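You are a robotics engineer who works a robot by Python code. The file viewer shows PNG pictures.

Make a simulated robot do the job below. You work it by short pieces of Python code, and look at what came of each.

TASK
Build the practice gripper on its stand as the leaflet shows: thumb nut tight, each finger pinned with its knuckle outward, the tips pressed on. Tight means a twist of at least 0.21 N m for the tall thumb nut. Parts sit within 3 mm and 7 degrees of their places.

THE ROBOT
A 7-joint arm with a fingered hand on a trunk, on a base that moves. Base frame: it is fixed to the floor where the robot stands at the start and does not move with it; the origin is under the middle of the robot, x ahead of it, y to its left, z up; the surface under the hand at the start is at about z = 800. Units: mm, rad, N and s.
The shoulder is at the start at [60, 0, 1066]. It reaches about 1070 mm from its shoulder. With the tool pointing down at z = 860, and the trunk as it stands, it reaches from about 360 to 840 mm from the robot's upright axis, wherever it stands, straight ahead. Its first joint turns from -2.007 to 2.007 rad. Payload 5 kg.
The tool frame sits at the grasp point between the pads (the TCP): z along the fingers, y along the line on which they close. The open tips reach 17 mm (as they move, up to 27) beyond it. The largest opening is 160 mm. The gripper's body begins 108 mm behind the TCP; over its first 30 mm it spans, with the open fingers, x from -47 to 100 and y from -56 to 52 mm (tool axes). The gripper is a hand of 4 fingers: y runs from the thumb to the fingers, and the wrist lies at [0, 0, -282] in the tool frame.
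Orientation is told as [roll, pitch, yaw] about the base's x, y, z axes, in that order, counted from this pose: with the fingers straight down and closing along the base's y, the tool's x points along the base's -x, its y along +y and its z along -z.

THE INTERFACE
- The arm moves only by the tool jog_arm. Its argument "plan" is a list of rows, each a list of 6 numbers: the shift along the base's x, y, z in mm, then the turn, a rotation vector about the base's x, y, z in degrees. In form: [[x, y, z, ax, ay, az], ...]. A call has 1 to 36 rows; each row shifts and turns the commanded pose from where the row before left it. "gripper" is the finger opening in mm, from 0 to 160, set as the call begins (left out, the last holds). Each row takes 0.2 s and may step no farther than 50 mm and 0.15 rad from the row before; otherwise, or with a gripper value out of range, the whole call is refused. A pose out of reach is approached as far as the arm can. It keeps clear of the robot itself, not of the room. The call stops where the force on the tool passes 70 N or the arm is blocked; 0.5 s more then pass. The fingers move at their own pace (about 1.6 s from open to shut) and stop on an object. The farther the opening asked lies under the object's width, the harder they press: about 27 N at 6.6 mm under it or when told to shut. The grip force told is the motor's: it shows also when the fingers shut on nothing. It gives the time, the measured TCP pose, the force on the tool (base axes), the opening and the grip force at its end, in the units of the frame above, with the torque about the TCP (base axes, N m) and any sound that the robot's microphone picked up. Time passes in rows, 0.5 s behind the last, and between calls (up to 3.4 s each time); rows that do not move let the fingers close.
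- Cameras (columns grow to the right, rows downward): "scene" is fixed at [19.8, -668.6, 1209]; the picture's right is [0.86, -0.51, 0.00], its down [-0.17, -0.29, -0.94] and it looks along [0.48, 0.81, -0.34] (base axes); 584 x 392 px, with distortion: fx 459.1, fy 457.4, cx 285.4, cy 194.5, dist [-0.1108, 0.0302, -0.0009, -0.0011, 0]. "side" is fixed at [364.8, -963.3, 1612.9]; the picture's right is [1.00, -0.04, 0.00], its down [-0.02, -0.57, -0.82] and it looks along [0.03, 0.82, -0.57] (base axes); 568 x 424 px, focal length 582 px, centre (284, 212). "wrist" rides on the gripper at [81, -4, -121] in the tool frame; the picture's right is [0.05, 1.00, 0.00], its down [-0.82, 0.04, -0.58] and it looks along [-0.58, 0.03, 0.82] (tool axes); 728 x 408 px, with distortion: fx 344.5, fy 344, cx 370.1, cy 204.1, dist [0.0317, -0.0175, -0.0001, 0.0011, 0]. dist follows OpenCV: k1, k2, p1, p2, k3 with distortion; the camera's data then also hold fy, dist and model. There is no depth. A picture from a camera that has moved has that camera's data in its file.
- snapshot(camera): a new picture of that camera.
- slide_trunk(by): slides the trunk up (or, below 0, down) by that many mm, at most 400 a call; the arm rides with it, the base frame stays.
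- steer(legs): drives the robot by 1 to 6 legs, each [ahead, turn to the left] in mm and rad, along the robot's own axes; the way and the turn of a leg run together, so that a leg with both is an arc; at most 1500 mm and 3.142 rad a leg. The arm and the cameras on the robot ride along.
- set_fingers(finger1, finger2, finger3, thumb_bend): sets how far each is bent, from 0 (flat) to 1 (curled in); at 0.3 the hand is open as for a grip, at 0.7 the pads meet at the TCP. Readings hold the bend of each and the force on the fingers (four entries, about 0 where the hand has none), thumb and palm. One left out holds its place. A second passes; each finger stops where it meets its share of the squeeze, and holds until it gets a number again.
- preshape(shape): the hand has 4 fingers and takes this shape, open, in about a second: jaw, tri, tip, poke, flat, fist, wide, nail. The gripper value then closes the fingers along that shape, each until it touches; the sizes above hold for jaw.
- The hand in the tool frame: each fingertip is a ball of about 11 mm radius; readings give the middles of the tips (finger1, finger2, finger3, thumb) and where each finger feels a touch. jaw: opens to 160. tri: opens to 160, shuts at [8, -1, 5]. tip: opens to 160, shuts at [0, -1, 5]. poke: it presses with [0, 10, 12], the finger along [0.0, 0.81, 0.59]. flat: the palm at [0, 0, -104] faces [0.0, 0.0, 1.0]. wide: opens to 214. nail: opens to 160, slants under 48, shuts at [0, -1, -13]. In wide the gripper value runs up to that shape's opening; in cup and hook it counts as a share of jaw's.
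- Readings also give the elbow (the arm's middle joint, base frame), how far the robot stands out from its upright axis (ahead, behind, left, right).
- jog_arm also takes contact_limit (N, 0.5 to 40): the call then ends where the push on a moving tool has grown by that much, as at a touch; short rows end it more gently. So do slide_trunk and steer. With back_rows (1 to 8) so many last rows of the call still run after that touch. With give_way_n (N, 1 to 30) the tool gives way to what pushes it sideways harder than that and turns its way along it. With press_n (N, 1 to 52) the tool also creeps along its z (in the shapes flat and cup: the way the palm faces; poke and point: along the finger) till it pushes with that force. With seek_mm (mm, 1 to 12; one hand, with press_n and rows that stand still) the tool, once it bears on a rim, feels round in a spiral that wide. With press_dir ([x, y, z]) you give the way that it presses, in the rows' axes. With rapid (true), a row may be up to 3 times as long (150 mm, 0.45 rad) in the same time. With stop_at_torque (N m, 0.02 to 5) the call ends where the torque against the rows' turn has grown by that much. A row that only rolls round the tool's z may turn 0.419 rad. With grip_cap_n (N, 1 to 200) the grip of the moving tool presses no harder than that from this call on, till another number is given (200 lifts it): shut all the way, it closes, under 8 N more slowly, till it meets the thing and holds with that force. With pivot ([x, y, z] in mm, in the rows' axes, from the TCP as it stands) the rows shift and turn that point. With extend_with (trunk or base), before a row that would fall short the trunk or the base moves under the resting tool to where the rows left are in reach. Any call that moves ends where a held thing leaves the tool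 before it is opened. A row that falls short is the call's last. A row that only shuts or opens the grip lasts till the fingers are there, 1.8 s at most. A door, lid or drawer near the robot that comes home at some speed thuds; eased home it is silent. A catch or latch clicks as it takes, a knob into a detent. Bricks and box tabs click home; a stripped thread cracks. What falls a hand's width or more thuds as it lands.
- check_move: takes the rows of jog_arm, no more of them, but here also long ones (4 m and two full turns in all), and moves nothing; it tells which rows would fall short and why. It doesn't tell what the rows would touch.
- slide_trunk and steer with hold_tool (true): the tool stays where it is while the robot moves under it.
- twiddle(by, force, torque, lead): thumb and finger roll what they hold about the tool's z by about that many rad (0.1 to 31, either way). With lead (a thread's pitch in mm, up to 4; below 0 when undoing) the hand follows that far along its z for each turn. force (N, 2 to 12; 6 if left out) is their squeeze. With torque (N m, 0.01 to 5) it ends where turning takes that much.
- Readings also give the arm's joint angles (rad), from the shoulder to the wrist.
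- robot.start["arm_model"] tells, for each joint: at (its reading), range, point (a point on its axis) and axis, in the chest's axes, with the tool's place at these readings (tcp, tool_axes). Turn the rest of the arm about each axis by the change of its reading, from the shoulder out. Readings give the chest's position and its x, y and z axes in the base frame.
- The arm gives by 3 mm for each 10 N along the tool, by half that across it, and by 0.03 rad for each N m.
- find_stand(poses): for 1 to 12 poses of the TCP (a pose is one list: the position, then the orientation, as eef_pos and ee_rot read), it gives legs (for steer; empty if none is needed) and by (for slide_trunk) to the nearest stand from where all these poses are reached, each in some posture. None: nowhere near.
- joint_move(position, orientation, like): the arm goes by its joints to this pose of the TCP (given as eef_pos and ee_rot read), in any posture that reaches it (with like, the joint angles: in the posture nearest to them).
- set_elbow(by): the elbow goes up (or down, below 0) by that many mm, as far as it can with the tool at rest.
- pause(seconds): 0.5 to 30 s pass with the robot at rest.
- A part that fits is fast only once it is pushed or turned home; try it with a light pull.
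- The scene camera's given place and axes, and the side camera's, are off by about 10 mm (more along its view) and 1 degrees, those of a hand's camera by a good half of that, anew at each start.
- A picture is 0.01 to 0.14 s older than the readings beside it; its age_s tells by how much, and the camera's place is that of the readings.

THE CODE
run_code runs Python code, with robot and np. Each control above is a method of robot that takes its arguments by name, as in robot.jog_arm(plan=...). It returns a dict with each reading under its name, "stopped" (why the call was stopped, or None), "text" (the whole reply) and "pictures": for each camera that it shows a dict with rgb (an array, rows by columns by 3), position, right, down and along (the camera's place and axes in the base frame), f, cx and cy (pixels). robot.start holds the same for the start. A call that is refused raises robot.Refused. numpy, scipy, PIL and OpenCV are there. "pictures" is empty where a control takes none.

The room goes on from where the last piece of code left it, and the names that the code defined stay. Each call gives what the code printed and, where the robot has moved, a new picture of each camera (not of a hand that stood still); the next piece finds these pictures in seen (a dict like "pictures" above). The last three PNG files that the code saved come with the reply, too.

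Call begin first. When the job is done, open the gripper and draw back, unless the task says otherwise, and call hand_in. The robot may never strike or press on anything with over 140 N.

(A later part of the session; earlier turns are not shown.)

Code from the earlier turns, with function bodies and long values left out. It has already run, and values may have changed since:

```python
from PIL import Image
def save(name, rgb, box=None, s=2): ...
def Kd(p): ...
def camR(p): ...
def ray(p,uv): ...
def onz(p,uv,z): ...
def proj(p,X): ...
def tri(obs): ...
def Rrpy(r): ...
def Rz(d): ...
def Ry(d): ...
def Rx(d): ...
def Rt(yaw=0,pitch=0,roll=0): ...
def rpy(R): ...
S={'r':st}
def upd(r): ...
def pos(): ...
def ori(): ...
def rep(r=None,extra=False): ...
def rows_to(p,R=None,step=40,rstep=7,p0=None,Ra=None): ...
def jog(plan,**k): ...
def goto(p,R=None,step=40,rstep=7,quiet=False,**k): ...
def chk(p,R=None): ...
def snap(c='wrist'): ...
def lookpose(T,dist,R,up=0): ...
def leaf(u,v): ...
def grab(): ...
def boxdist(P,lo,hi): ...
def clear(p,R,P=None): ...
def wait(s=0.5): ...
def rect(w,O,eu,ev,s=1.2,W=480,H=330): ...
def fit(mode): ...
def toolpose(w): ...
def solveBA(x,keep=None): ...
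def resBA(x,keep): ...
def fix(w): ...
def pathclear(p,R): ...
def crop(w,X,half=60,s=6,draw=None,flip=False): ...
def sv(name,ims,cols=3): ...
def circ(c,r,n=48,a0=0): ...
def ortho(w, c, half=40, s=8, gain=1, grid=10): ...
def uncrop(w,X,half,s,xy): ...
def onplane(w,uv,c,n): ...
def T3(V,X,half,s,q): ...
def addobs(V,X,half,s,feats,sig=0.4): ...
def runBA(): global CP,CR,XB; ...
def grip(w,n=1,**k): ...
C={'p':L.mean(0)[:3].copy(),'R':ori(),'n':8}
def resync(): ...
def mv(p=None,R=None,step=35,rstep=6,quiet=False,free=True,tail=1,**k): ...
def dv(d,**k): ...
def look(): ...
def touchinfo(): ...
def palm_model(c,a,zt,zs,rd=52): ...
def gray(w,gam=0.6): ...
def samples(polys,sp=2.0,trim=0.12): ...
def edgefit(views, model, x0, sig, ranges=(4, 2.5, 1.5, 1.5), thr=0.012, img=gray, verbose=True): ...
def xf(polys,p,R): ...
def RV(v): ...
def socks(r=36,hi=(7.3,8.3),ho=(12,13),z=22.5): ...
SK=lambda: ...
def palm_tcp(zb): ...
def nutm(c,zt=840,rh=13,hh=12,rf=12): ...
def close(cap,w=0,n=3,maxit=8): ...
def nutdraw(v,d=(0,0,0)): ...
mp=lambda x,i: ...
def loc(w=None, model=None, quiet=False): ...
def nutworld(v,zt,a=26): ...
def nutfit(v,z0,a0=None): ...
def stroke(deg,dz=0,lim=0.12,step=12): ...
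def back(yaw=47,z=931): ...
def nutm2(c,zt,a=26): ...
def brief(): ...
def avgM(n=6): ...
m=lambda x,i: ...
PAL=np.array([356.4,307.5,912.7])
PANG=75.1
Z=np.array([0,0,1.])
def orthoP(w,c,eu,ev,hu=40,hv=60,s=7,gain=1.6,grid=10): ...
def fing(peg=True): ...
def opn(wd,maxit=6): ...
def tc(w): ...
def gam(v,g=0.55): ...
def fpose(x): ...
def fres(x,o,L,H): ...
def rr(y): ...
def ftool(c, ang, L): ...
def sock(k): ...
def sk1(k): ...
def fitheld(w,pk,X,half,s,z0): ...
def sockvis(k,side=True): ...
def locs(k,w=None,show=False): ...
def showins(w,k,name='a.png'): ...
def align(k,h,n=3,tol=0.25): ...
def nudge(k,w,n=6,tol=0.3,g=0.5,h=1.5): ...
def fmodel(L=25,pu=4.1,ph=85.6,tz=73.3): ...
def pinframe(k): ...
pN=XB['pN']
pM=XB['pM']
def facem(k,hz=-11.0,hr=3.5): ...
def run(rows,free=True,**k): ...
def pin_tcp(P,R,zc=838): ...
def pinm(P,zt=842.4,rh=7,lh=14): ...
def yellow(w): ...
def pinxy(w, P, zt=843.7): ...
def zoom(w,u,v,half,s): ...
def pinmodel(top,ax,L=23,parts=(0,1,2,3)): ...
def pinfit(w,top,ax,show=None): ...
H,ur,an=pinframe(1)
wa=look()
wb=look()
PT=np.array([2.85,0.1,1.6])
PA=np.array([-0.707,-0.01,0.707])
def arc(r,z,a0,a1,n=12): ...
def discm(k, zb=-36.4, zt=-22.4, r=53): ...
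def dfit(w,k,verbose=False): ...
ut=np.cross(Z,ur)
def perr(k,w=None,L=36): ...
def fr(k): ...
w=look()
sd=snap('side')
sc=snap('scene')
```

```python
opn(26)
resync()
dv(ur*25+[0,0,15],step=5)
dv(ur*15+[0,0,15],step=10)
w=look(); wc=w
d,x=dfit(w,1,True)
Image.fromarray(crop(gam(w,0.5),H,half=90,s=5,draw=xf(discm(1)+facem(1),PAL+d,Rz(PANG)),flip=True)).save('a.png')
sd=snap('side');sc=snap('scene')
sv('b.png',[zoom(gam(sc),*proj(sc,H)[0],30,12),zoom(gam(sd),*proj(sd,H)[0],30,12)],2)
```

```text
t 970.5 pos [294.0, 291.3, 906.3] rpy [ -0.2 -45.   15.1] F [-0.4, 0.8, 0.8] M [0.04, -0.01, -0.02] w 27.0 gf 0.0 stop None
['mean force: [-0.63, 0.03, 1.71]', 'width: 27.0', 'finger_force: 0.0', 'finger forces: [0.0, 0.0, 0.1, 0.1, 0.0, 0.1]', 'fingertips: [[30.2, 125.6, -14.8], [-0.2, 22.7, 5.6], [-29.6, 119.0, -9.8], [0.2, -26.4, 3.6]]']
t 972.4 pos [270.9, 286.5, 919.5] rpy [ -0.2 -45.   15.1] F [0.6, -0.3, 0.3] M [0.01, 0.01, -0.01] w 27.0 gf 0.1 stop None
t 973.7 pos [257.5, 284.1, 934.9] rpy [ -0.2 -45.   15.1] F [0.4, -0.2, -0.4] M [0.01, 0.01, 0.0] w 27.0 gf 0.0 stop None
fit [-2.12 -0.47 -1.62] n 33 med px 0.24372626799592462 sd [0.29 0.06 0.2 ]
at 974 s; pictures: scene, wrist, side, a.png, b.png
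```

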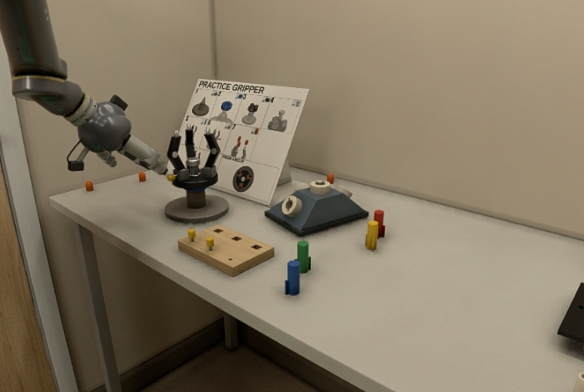

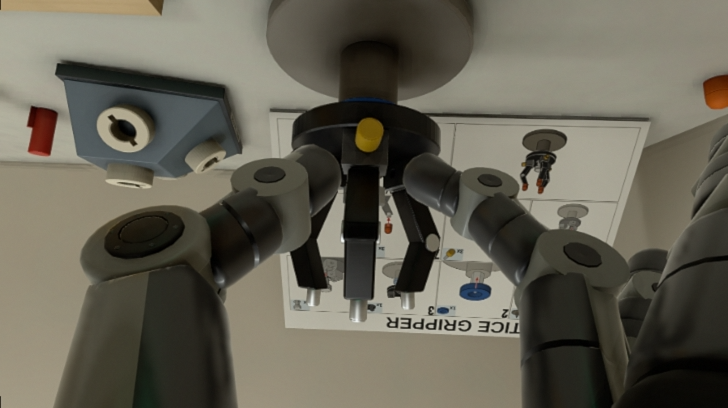

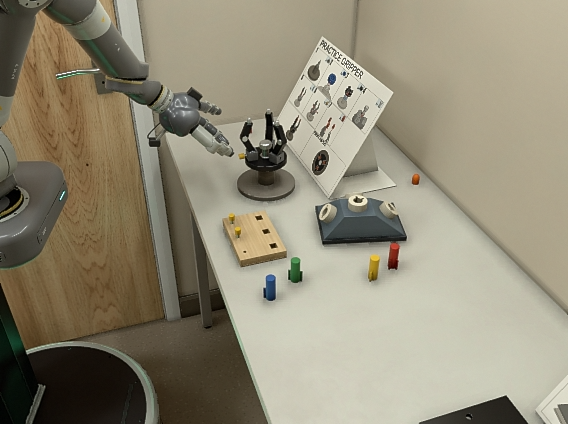

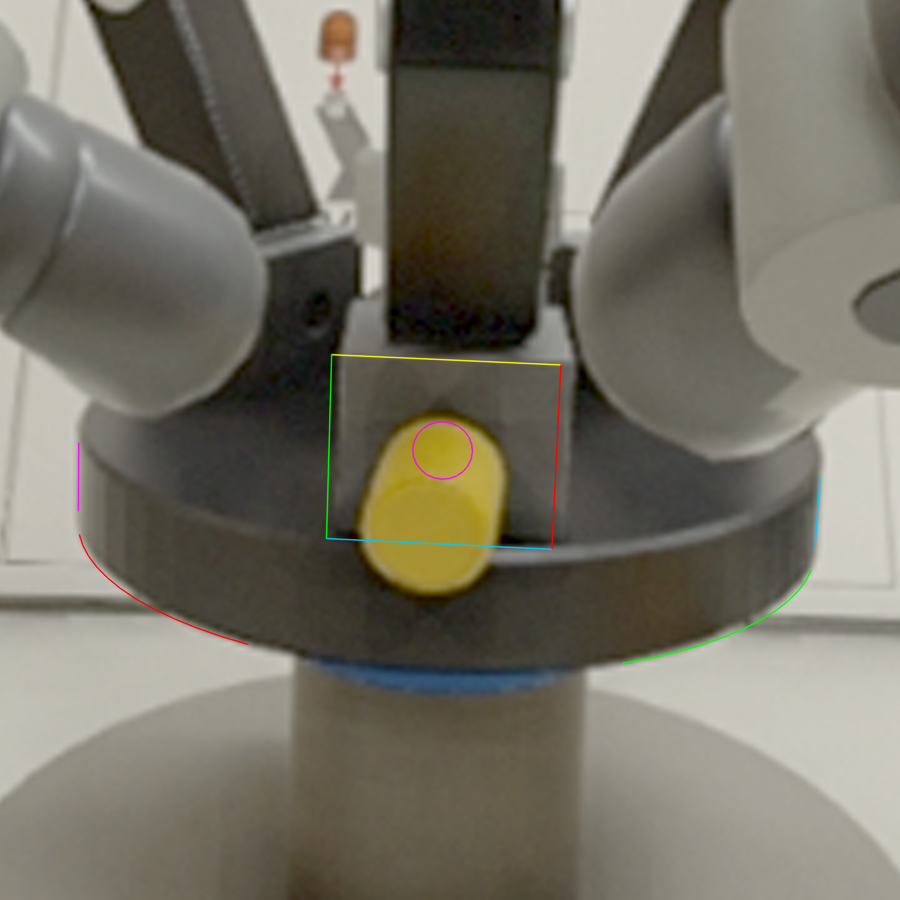

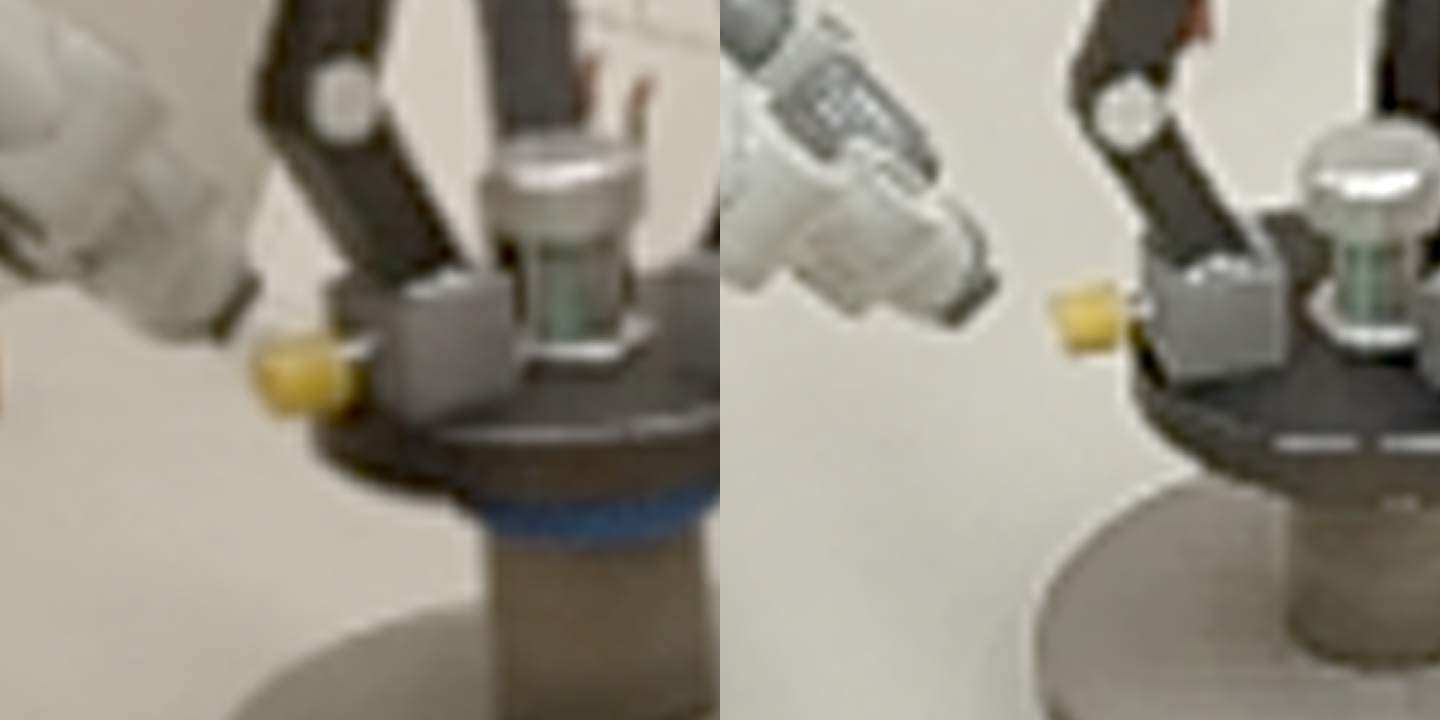

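```python
def sockface(k,ang=None):
    r=48.35
    return [q@Rz(120*k).T for q in [np.array([[r,-13.34,0],[r,13.34,0]]),np.array([[r,13.34,0],[r,13.34,-21.5]]),np.array([[r,-13.34,0],[r,-13.34,-21.5]])]]
def palmfit(w,k):
    H,ur,an=pinframe(k); ut=np.cross(Z,ur)
    mm=lambda x,i: xf(discm(k,zb=-35.8)+sockface(k),PAL+x[0]*ur+x[1]*ut+x[2]*Z,Rz(PANG+x[3]))
    x=edgefit([w],mm,np.zeros(4),[0.7,3,3,4],ranges=(4,3,2,1.5),thr=0.008)
    return x[0]*ur+x[1]*ut+x[2]*Z,PANG+x[3]
for w in (wa,wb): print(palmfit(w,1))
d,pa=palmfit(wc,1); print(d,pa)
def headm(Hh,u,gap,dt=0,dz=0):
    t_=np.cross(Z,u); rear=Hh+u*(gap+13)+t_*dt+Z*dz; ax=Hh-u*10-rear; ax/=np.linalg.norm(ax)
    e1=np.cross(Z,ax); e1/=np.linalg.norm(e1); e2=np.cross(ax,e1); a=np.linspace(0,2*np.pi,37)
    cc=lambda d,r:rear+ax*d+r*(np.outer(np.cos(a),e1)+np.outer(np.sin(a),e2))
    return [cc(1.2,7),cc(13,7)]
u=Rz(pa+120)@[1.,0,0]; Hh=PAL+d+u*48.35-10.3*Z
mm=lambda x,i:(lambda m:[m[0][18:],m[1][:19]])(headm(Hh,u,*x))
x=edgefit([wc],mm,np.array([7,-2,-1.]),[2,3,3],img=yellow,thr=0.03)
Image.fromarray(crop(gam(wc,0.5),H,half=45,s=10,draw=headm(Hh,u,*x)+xf(facem(1),PAL+d,Rz(pa)),flip=True)).save('a.png')
```

```text
fit [-1.34  0.08 -0.64 -1.01] n 42 med px 0.16960014453455044 sd [0.33 0.07 0.2  0.17]
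(array([ 1.31,  0.27, -0.64]), np.float64(74.09458341140167))
fit [-0.38 -0.32 -0.15 -0.61] n 40 med px 0.1262223047544672 sd [0.23 0.05 0.15 0.18]
(array([ 0.28,  0.41, -0.15]), np.float64(74.48517179319745))
fit [-1.67 -0.5  -1.23  1.36] n 49 med px 0.21142693003516347 sd [0.25 0.06 0.15 0.14]
[ 1.49  0.92 -1.23] 76.46098451226631
fit [31.38 -2.08  8.39] n 26 med px 0.40354618813345555 sd [1.95 0.1  0.71]
at 974 s; pictures: a.png
```

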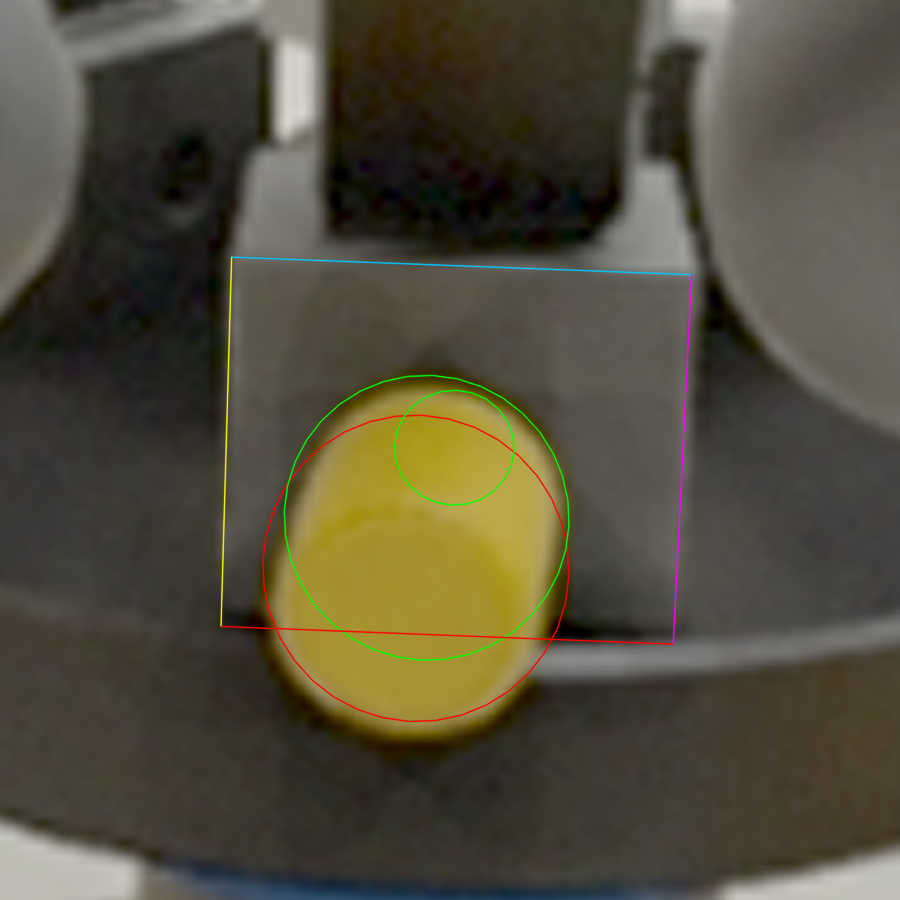

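```python
PANG=76.6
H,ur,an=pinframe(1); ut=np.cross(Z,ur); R1=Rt(an+180,-45)
TB=np.array(S['r']['fingertips'][3]); print(TB)
def pushpose(k,R,dist,dt=0,dz=0.3,B=None):
    H,ur,an=pinframe(k); ut=np.cross(Z,ur); B=TB if B is None else B
    return H+ur*dist+ut*dt+Z*dz-R@B
def br(k,B=None):
    r=S['r']; H,ur,an=pinframe(k); ut=np.cross(Z,ur); F=np.array(r.get('mean force') or r['force']); B=np.array(r['fingertips'][3]) if B is None else B
    b=pos()+ori()@B-H
    print('ball',np.round([b@ur,b@ut,b[2]],1),'F(rad,tan,z)',np.round([F@ur,F@ut,F[2]],1),(r['stopped'] or '')[:30],r['finger forces'],r['touch'] if 'touch' in r else '')
mv(pushpose(1,R1,50,-1,10),R1,step=10)
mv(pushpose(1,R1,40,-1,0),R1,step=5,tail=2); br(1)
w=look()
Image.fromarray(crop(gam(w,0.5),H,half=70,s=6,draw=xf(facem(1),PAL,Rz(PANG))+headm(H+0.7*Z,ur,7,-2,-1),flip=True)).save('a.png')
sd=snap('side');sc=snap('scene')
sv('b.png',[zoom(gam(sc),*proj(sc,H)[0],30,12),zoom(gam(sd),*proj(sd,H)[0],30,12)],2)
```

```text
[  0.2 -26.4   3.6]
t 975.5 pos [252.3, 303.8, 914.4] rpy [ -0.2 -45.   16.5] F [-0.9, -0.2, 0.2] M [0.03, 0.04, 0.02] w 27.0 gf 0.1 stop None
t 976.6 pos [262.5, 308.4, 904.7] rpy [ -0.2 -45.   16.5] F [-0.3, 0.1, 0.2] M [-0.06, -0.02, 0.02] w 27.0 gf 0.1 stop None
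ball [39.1 -1.3  0.4] F(rad,tan,z) [ 0.   0.2 -0.4]  [0.0, 0.0, 0.0, 0.1, 0.0, 0.0]
at 977 s; pictures: scene, wrist, side, a.png, b.png
```

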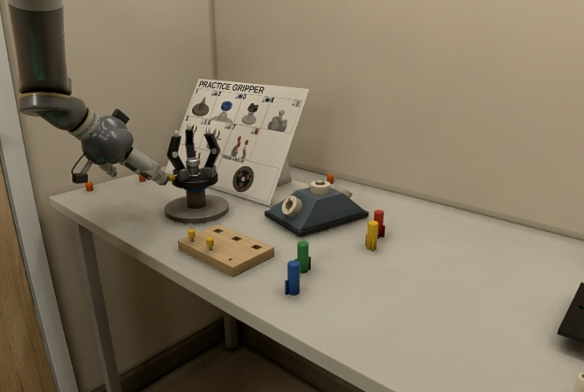

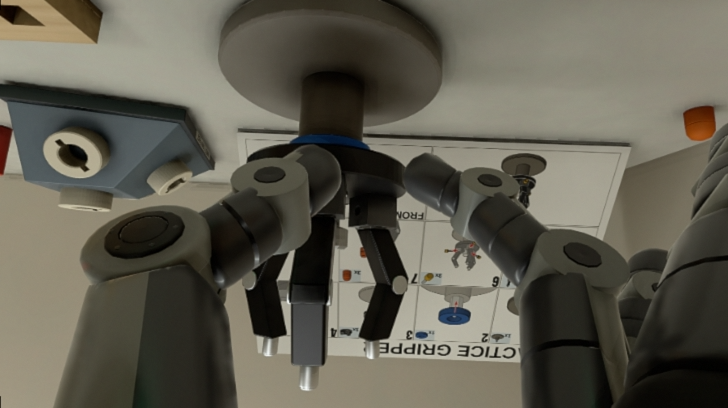

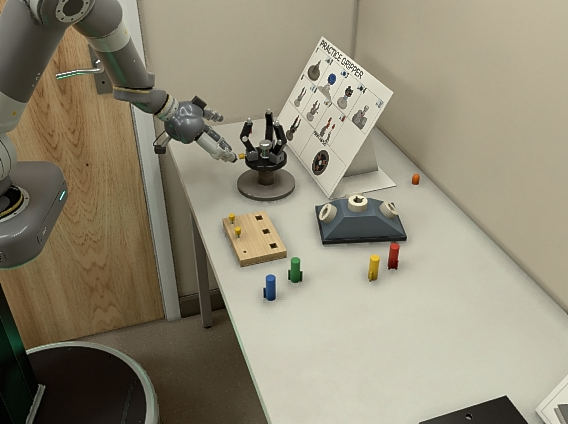

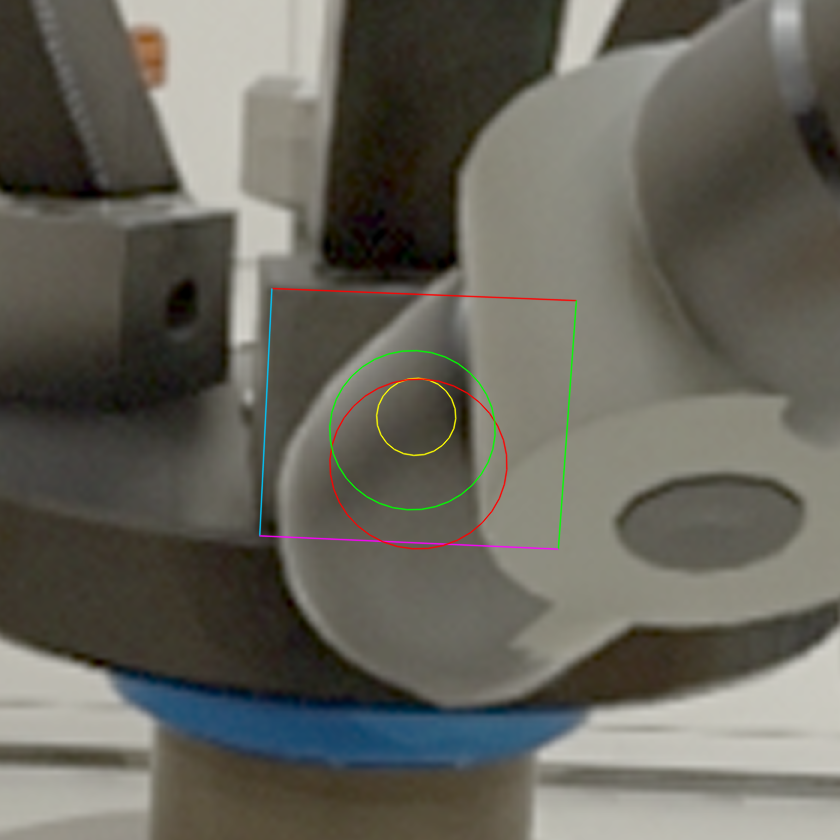

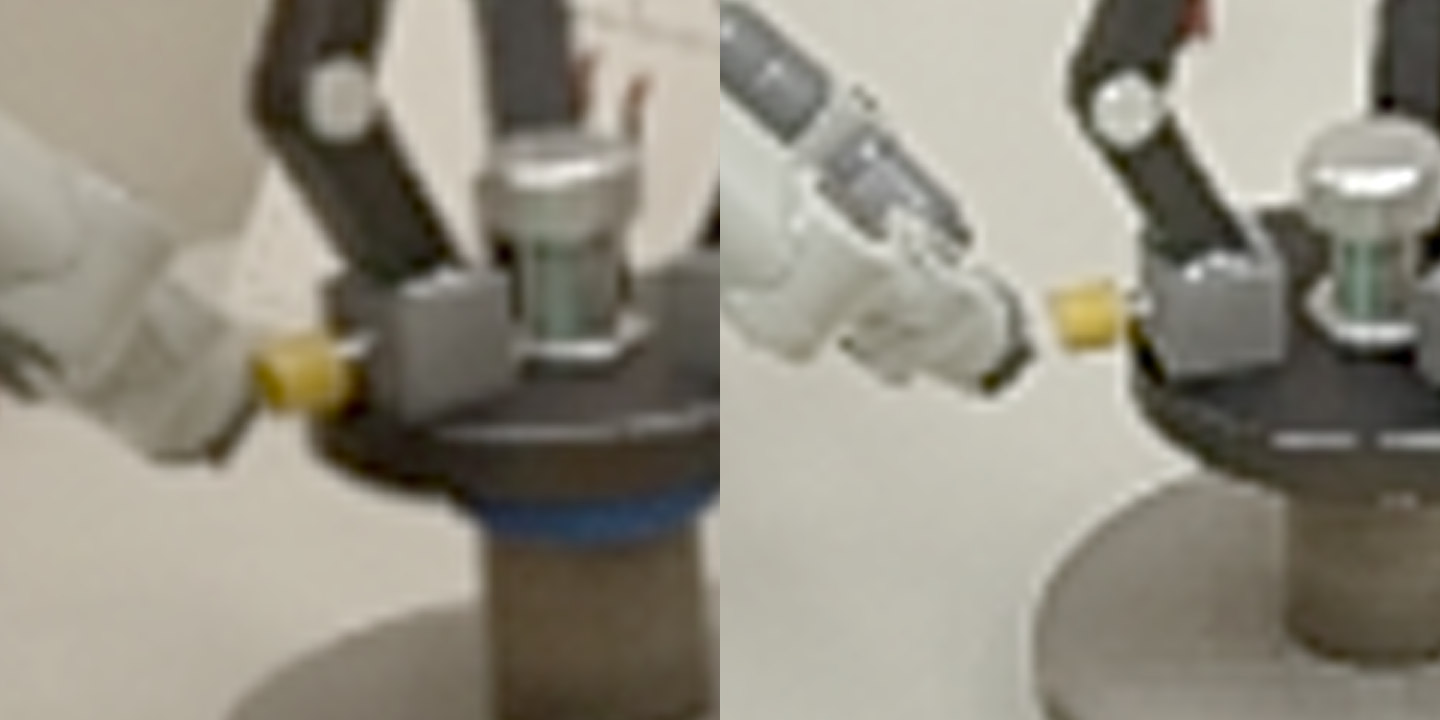

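```python
def fixed(k,name='b.png'):
    H=pinframe(k)[0]; sd=snap('side');sc=snap('scene')
    sv(name,[zoom(gam(sc),*np.round(proj(sc,H)[0]),30,12),zoom(gam(sd),*np.round(proj(sd,H)[0]),30,12)],2); return sc,sd
for i in range(6):
    r=run([list(-ur*1.0)+[0,0,0]]*3,contact_limit=3,free=False); br(1)
    if r['stopped']: break
touchinfo(); wait(0.5); br(1)
fixed(1);
```

```text
ball [36.2 -0.5 -0.3] F(rad,tan,z) [-1.3 -0.2 -0.1]  [0.0, 0.0, 0.0, 0.0, 0.0, 0.0] 
ball [33.4 -0.7  0.2] F(rad,tan,z) [ 0.9  0.1 -0.4]  [0.0, 0.0, 0.0, 0.1, 0.2, 0.0] 
ball [30.  -1.6  0.6] F(rad,tan,z) [1.1 0.6 0.1]  [0.0, 0.0, 0.0, 0.0, 0.0, 0.0] 
ball [29.8 -1.5  0.7] F(rad,tan,z) [1.9 0.6 0.9] stopped in row 3: the force on [0.1, 0.1, 0.1, 0.0, 2.0, 0.0] [None, None, None, [-7.8, -29.0, 18.8]]
['width: 24.9', 'finger_force: 0.0', 'finger forces: [0.1, 0.1, 0.1, 0.0, 2.0, 0.0]', 'fingertips: [[30.2, 125.6, -14.8], [-0.2, 22.7, 5.6], [-29.9, 124.3, -15.2], [0.2, -26.4, 3.6]]', 'touch: [-, -, -, [-7.8, -29.0, 18.8]]', "stopped in row 3: the force on the tool changed by as much as was asked; the commanded pose now lies on the row's line, as far along as the tool got"]
ball [29.8 -1.5  0.8] F(rad,tan,z) [ 2.1 -0.1  0.3]  [0.0, 0.0, 0.0, 0.0, 2.0, 0.0] [None, None, None, [-8.1, -29.1, 18.8]]
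at 982 s; pictures: scene, wrist, side, b.png
```

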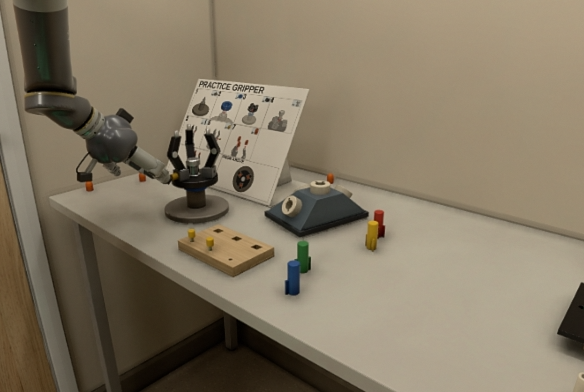

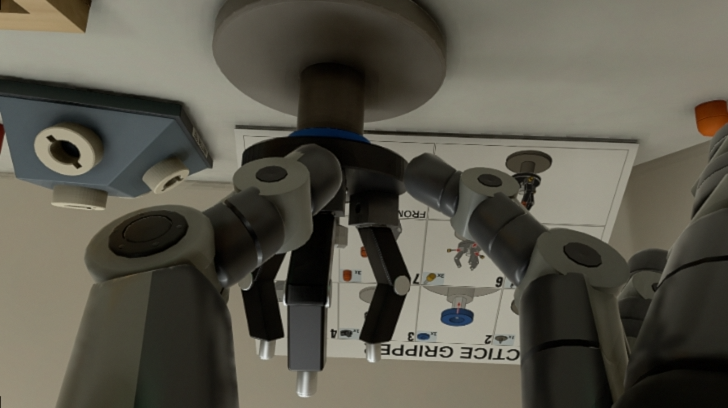

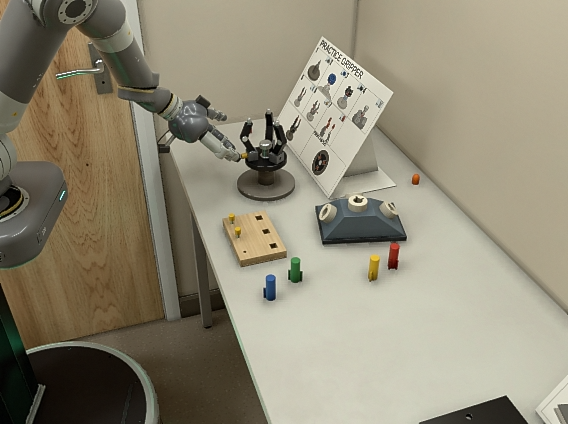

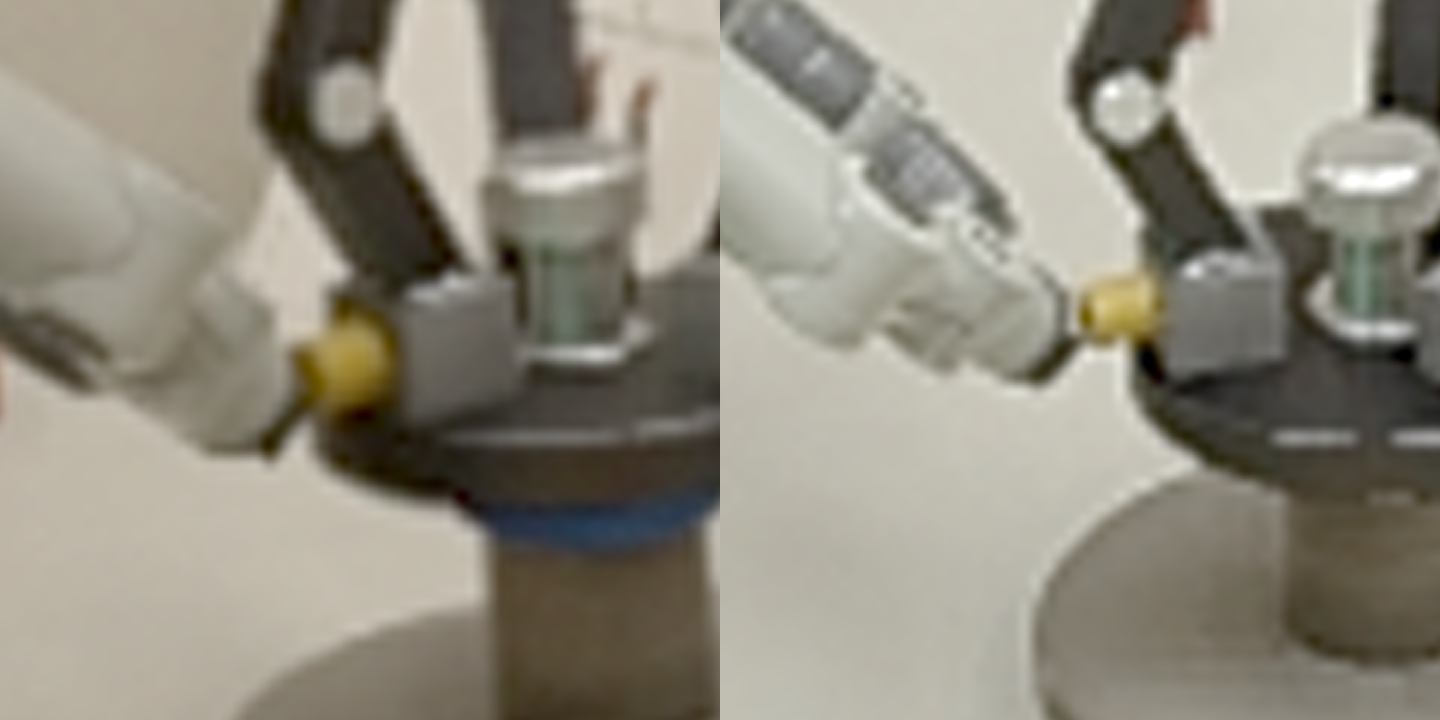

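```python
r=run([list(-ur*0.6)+[0,0,0]]*5,contact_limit=3,free=False); br(1); wait(0.5); br(1); touchinfo()
fixed(1,'a.png')
dv(ur*20,step=5); dv(ur*20+[0,0,30],step=10)
fixed(1);
```

```text
ball [29.6 -1.7  0.9] F(rad,tan,z) [ 2.1  0.2 -0.3] stopped in row 4: the force on [0.0, 0.0, 0.1, 0.0, 2.4, 0.1] [None, None, None, [-7.9, -28.5, 19.1]]
ball [29.6 -1.8  1. ] F(rad,tan,z) [2.3 0.4 0.6]  [0.0, 0.0, 0.0, 0.0, 2.3, 0.0] [None, None, None, [-8.2, -28.7, 19.3]]
['mean force: [-2.07, -1.08, 0.58]', 'width: 25.6', 'finger_force: 0.1', 'finger forces: [0.0, 0.0, 0.0, 0.0, 2.3, 0.0]', 'fingertips: [[30.2, 125.6, -14.8], [-0.2, 22.7, 5.6], [-29.9, 124.3, -15.2], [0.2, -26.4, 3.6]]', 'touch: [-, -, -, [-8.2, -28.7, 19.3]]']
t 984.7 pos [252.6, 304.7, 902.8] rpy [  0.  -45.1  16.4] F [-0.8, -0.3, 0.4] M [-0.05, -0.04, 0.01] w 25.5 gf 0.1 stop None
t 986.0 pos [234.5, 299.1, 932.8] rpy [  0.  -45.1  16.4] F [-0.6, -0.4, 0.5] M [-0.03, 0.0, 0.0] w 25.5 gf 0.0 stop None
at 986 s; pictures: scene, wrist, side, a.png, b.png
```

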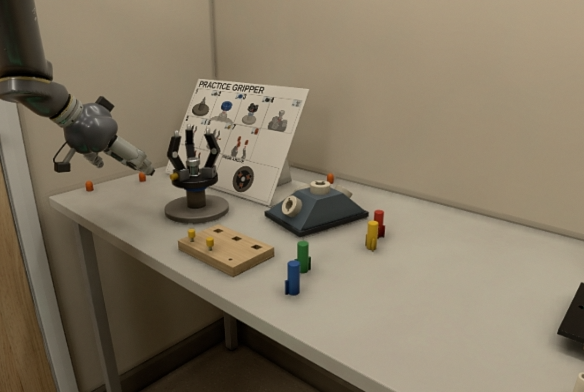

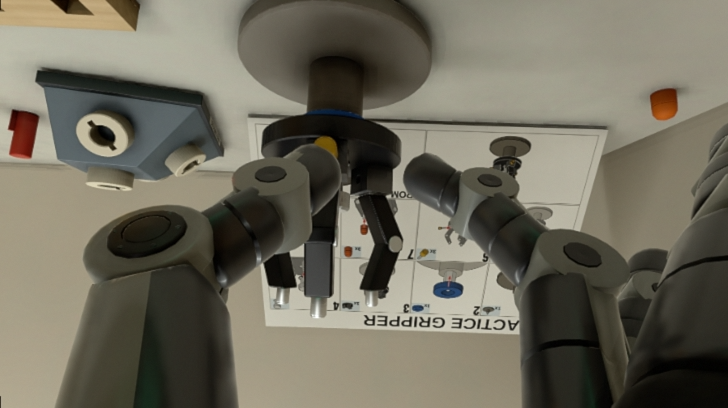

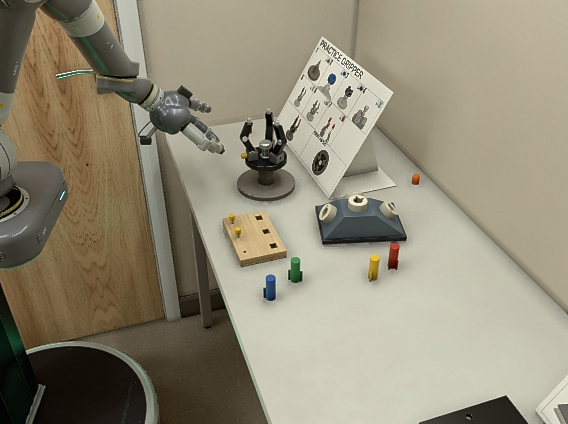

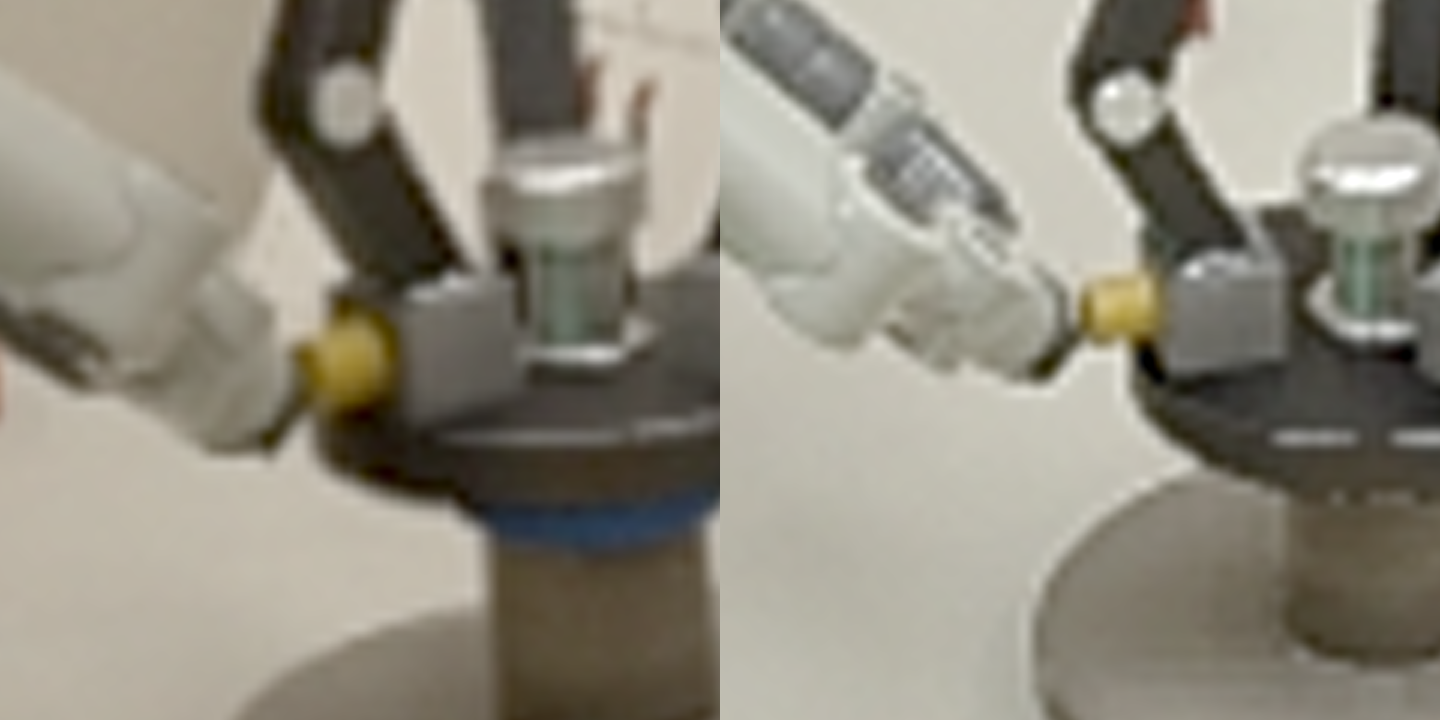

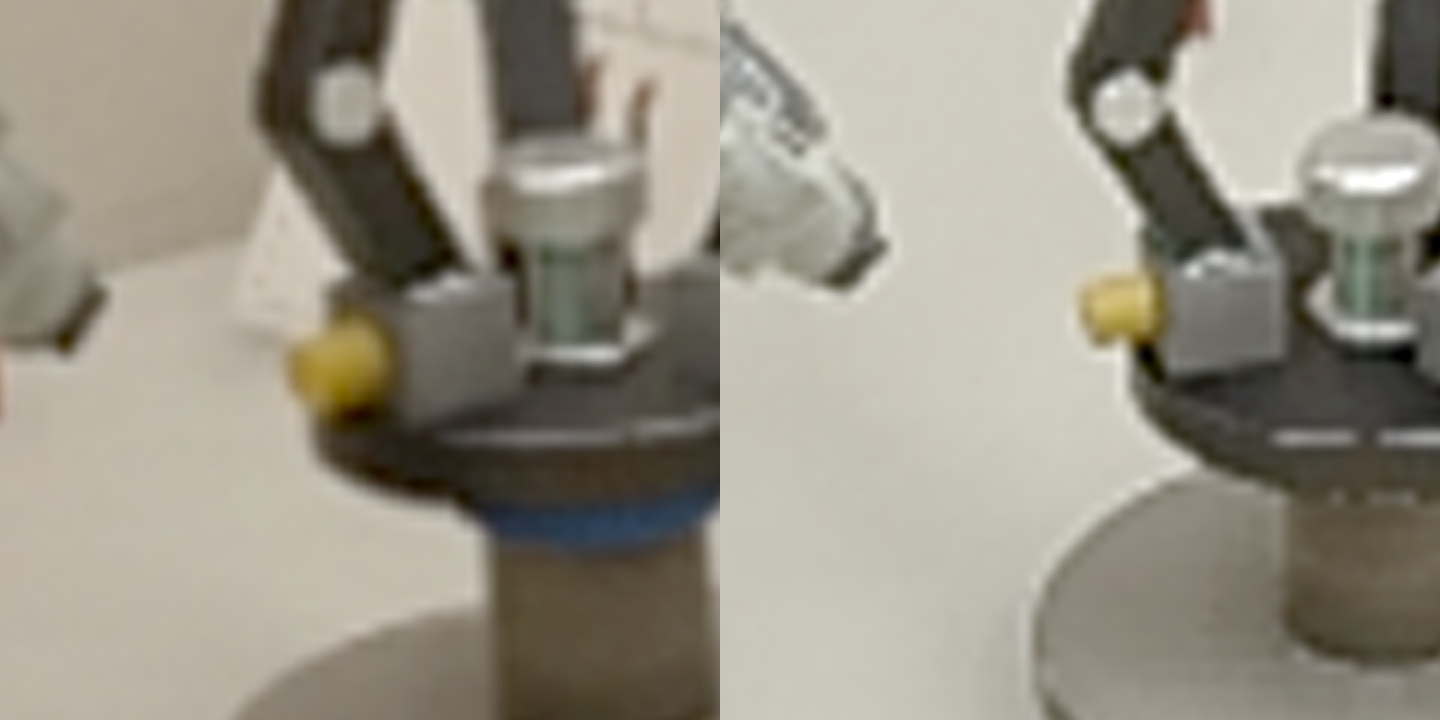

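```python
print([ (j['range'] if isinstance(j,dict) else j) for j in (robot.start['arm_model']['joints'] if isinstance(robot.start['arm_model'],dict) and 'joints' in robot.start['arm_model'] else [])], S['r']['joint angles'])
mv(np.array([225,230,990.]),Rt(30,-30),step=30,rstep=6)
mv(np.array([250,120,990.]),Rt(80,20),step=30,rstep=6)
Rp=Rt(106.7,45)
mv(np.r_[pM[:2],900]-Rp@np.array([2.85,0.1,1.6]),Rp,step=30,rstep=6,tail=2)
opn(30)
w=look(); x=pinxy(w,pM); x2=pinxy(w,pN)
sv('a.png',[crop(w,np.r_[pM[:2],843],half=40,s=8,draw=pinm(x)),crop(w,np.r_[pN[:2],843],half=40,s=8,draw=pinm(x2))],2)
```

```text
[] [0.377, 0.443, 1.306, 2.445, -2.143, 0.906, 0.316]
t 987.6 pos [225.8, 229.0, 990.2] rpy [  0.1 -30.1  30.4] F [-1.6, 0.4, 0.4] M [0.0, 0.0, 0.01] w 25.6 gf 0.1 stop None
t 990.7 pos [250.7, 121.2, 989.8] rpy [ 0.1 20.1 80. ] F [0.8, -0.7, -1.0] M [-0.01, 0.01, 0.0] w 25.6 gf 0.1 stop None
t 992.5 pos [292.7, 73.5, 900.1] rpy [  0.4  45.1 106.9] F [0.3, 0.6, 0.8] M [0.0, 0.01, -0.03] w 25.6 gf 0.0 stop None
t 993.7 pos [292.7, 73.5, 900.1] rpy [  0.4  45.  106.8] F [0.3, -1.0, 0.0] M [-0.02, 0.01, 0.0] w 28.7 gf 0.2 stop None
['mean force: [0.06, 0.03, 0.06]', 'width: 28.7', 'finger_force: 0.2', 'finger forces: [0.0, 0.1, 0.1, 0.1, 0.0, 0.1]', 'fingertips: [[30.2, 125.6, -14.8], [-0.6, 24.8, 6.2], [-29.9, 124.3, -15.2], [-0.2, -28.5, 3.8]]']
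fit [292.23  69.57] n 32 med px 0.174309540936712 sd [0.05 0.07]
fit [275.86 122.4 ] n 29 med px 0.2788042790336713 sd [0.06 0.07]
at 994 s; pictures: scene, wrist, side, a.png
```

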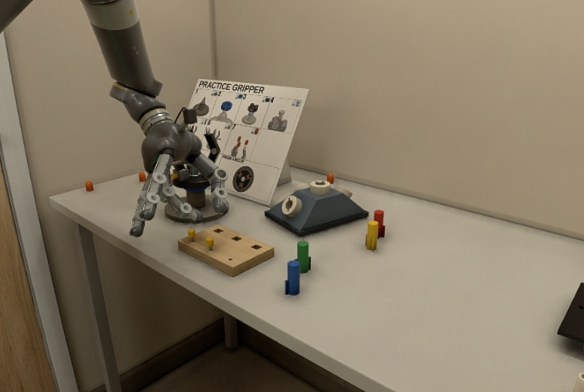

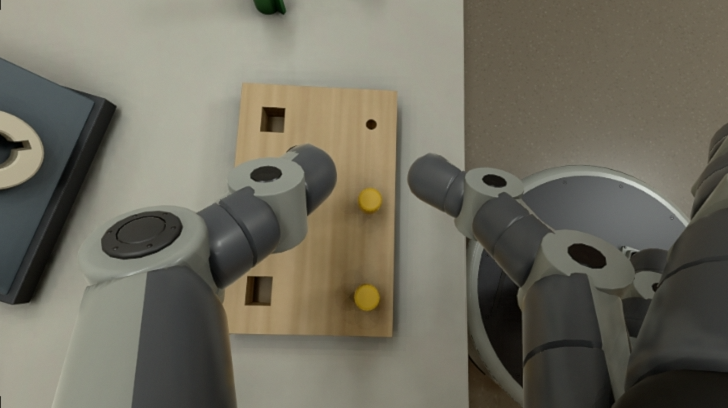

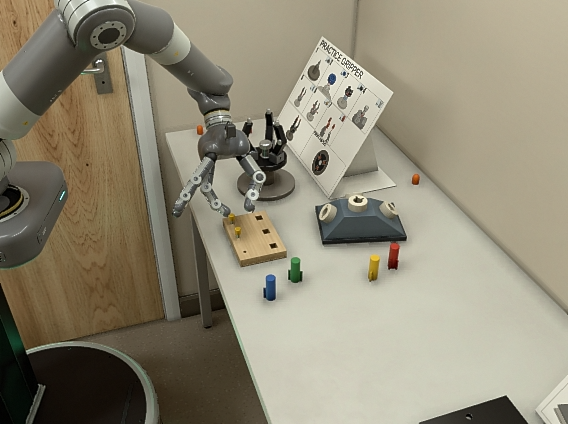

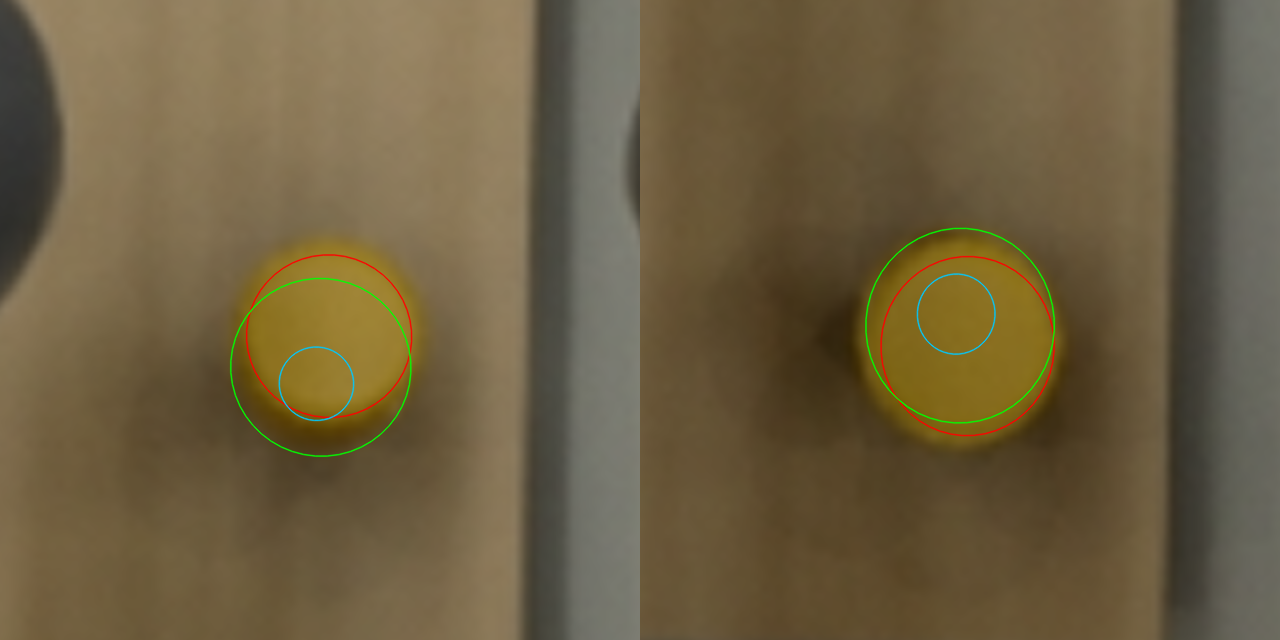

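```python
G=np.array([3.7,-0.2,0.85])
def pinrel(w,P):
    x=pinxy(w,P); t=w['R'].T@(np.r_[x,843.7]-w['p']); e=w['R']@(t-G); print('top in tool',t.round(2),'world err',e.round(2)); return x,e
mv(np.r_[292.3,69.3,843.7+14]-Rp@G,Rp,step=12,tail=2)
w=look(); x,e=pinrel(w,pM)
dv([0.6*e[0],0.6*e[1],-14],step=3.5,tail=2,contact_limit=3)
w=look(); x,e=pinrel(w,pM)
sv('a.png',[crop(tc(w),G,half=50,s=8,draw=pinmodel(G,PA))],1)
```

```text
t 995.5 pos [292.4, 72.6, 856.0] rpy [  0.3  45.1 106.9] F [-0.1, -0.8, -0.5] M [-0.03, -0.01, 0.0] w 28.7 gf 0.0 stop None
fit [292.97  69.51] n 35 med px 0.14002469899354805 sd [0.04 0.04]
top in tool [-6.37  0.72 10.65] world err [ -1.    -0.11 -14.04]
t 997.6 pos [291.0, 73.0, 841.7] rpy [  0.3  45.1 106.9] F [-0.5, 0.1, 0.5] M [-0.02, -0.01, 0.03] w 28.7 gf 0.0 stop None
fit [292.13  69.23] n 36 med px 0.27403258738303365 sd [0.04 0.05]
top in tool [ 3.98 -0.61  0.49] world err [0.37 0.17 0.45]
at 998 s; pictures: scene, wrist, side, a.png
```

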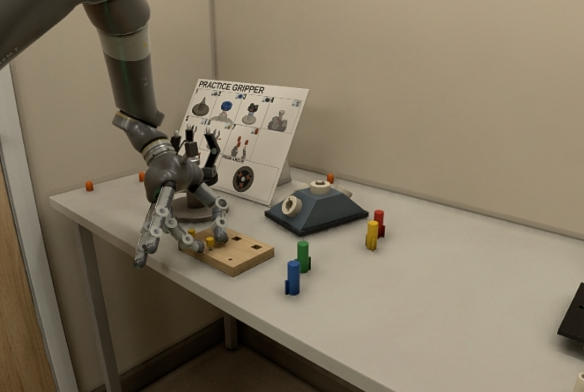

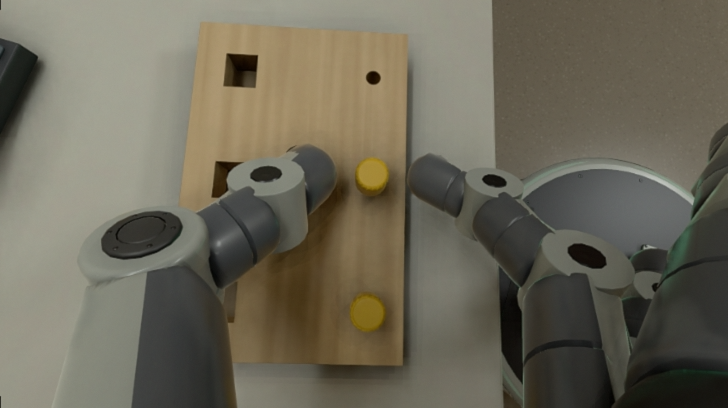

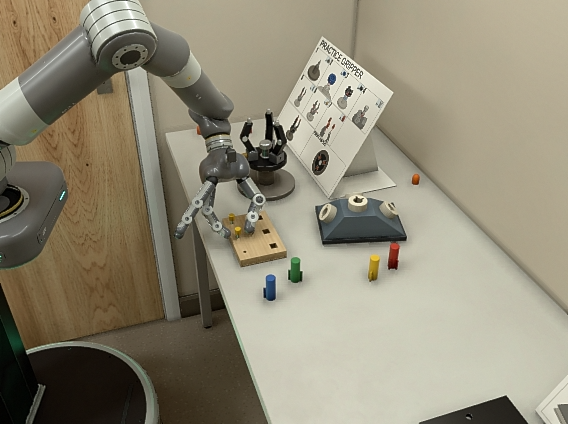

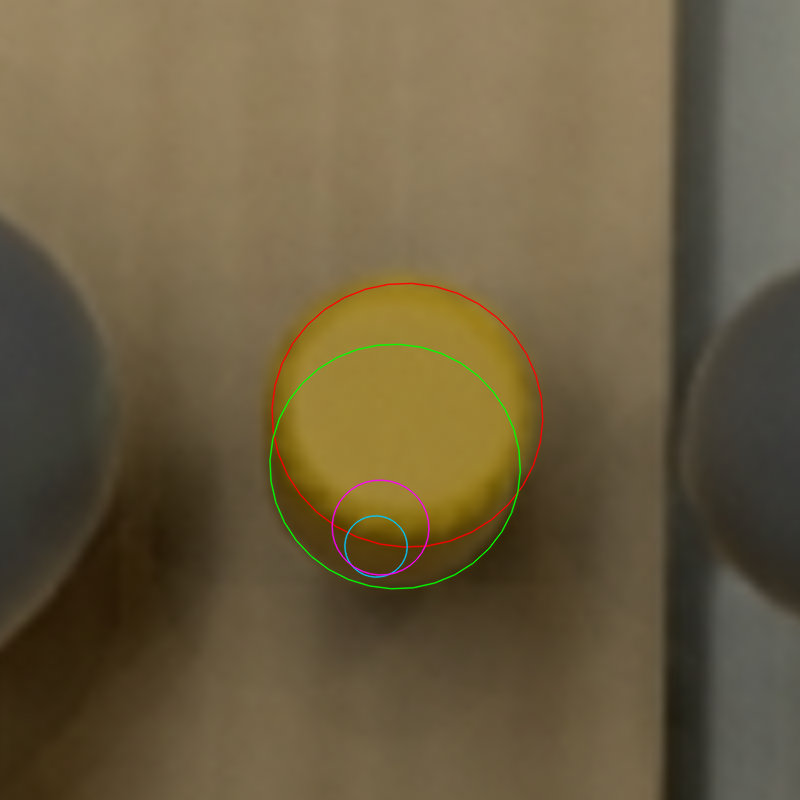

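```python
close(11)
for i in range(3): dv([0,0,7],step=3.5,quiet=True); 
rep(); dv([0,0,25],step=8); touchinfo()
dv([25,-35,50],step=15)
w1=look()
t,a=pinfit(w1,G,np.array([-0.707,0,0.707])); print(t,a)
sv('a.png',[crop(gam(tc(w1),0.7),t,half=30,s=12,draw=pinmodel(t,a)),crop(gam(tc(w1),0.7),t,half=30,s=12)],2)
sd=snap('side');sc=snap('scene')
sv('b.png',[zoom(gam(sc),*proj(sc,C['p'])[0],30,12),zoom(gam(sd),*proj(sd,C['p'])[0],30,12)],2)
H,ur,an=pinframe(2); ut=np.cross(Z,ur); R2=Rt(an+180,-45)
print(robot.find_stand(poses=[list(H+ur*d+[0,0,dz])+list(rpy(R2)) for d,dz in[(10,0),(60,0),(70,40),(70,100)]])['text'])
print(robot.start['arm_model'])
```

```text
t 1000.0 pos [291.0, 72.9, 841.8] rpy [  0.4  45.  106.8] F [-0.8, 0.1, 0.8] M [-0.02, 0.02, 0.03] w 9.6 gf 11.7 stop None
['mean force: [-0.07, 0.02, 0.02]', 'width: 9.6', 'finger_force: 11.7', 'finger forces: [0.1, 9.8, 0.1, 0.0, 9.9, 0.0]', 'fingertips: [[30.5, 105.4, -0.5], [-0.1, 14.8, 6.2], [-29.9, 105.2, -0.1], [0.1, -17.5, 3.9]]', 'touch: [-, [-1.3, 6.8, 5.4], -, [0.4, -6.5, 4.8]]']
t 1002.4 pos [291.3, 72.8, 862.4] rpy [  0.3  45.  106.9] F [0.1, 0.5, 0.4] M [0.01, -0.03, 0.02] w 9.6 gf 11.8 stop None
t 1003.5 pos [291.4, 74.7, 888.1] rpy [  0.4  45.  106.9] F [0.2, -0.3, 0.1] M [-0.02, 0.01, 0.01] w 9.6 gf 11.4 stop None
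['width: 9.6', 'finger_force: 11.4', 'finger forces: [0.0, 9.7, 0.0, 0.0, 9.8, 0.0]', 'fingertips: [[30.6, 94.3, 4.9], [-0.1, 14.8, 6.2], [-30.2, 94.6, 4.2], [0.1, -17.5, 3.9]]', 'touch: [-, [-0.9, 7.0, 4.9], -, [-0.1, -7.0, 5.0]]']
t 1005.1 pos [317.0, 36.4, 938.4] rpy [  0.5  44.9 106.8] F [0.1, -0.2, -0.5] M [-0.01, -0.03, 0.02] w 9.6 gf 10.8 stop None
fit [-0.25  1.05  0.12  1.13 -4.07] n 19 med px 0.035468103231921386 sd [0.25 0.13 0.7  0.78 1.23]
[3.44 0.85 0.75] [-0.69 -0.07  0.72]
legs: [[0.0, 0.464], [167.7, 0.0], [0.0, -0.464]]
by: 100.0
{'at': [0.63146, 0.15952, 0.17488, 1.65283, -0.49951, 1.58877, -2.4939], 'range': [[-1.95477, 1.95477], [-0.31416, 2.70526], [-2.56563, 2.56563], [0.03491, 2.56563], [-2.86234, 2.86234], [-2.86234, 2.86234], [-3.00197, 3.00197]], 'point': [[60.0, 0.0, -99.9], [60.0, 0.0, 0.1], [74.8, -10.9, 114.7], [144.6, -53.4, 375.9], [262.5, -111.9, 384.5], [496.1, -225.3, 321.2], [496.1, -225.3, 251.2]], 'axis': [[0.0, 0.0, -1.0], [0.5903, 0.8072, 0.0], [0.1281, -0.0937, 0.9873], [0.4427, 0.8963, 0.0276], [0.874, -0.4244, -0.2366], [0.6905, 0.5225, -0.5002], [0.0, -0.0001, -1.0]], 'slides': [False, False, False, False, False, False, False], 'tcp': [496.1, -225.3, 39.5], 'tool_axes': [[-1.0, 0.0, 0.0], [0.0, 1.0, -0.0001], [0.0, -0.0001, -1.0]]}
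at 1006 s; pictures: scene, wrist, side, a.png, b.png
```

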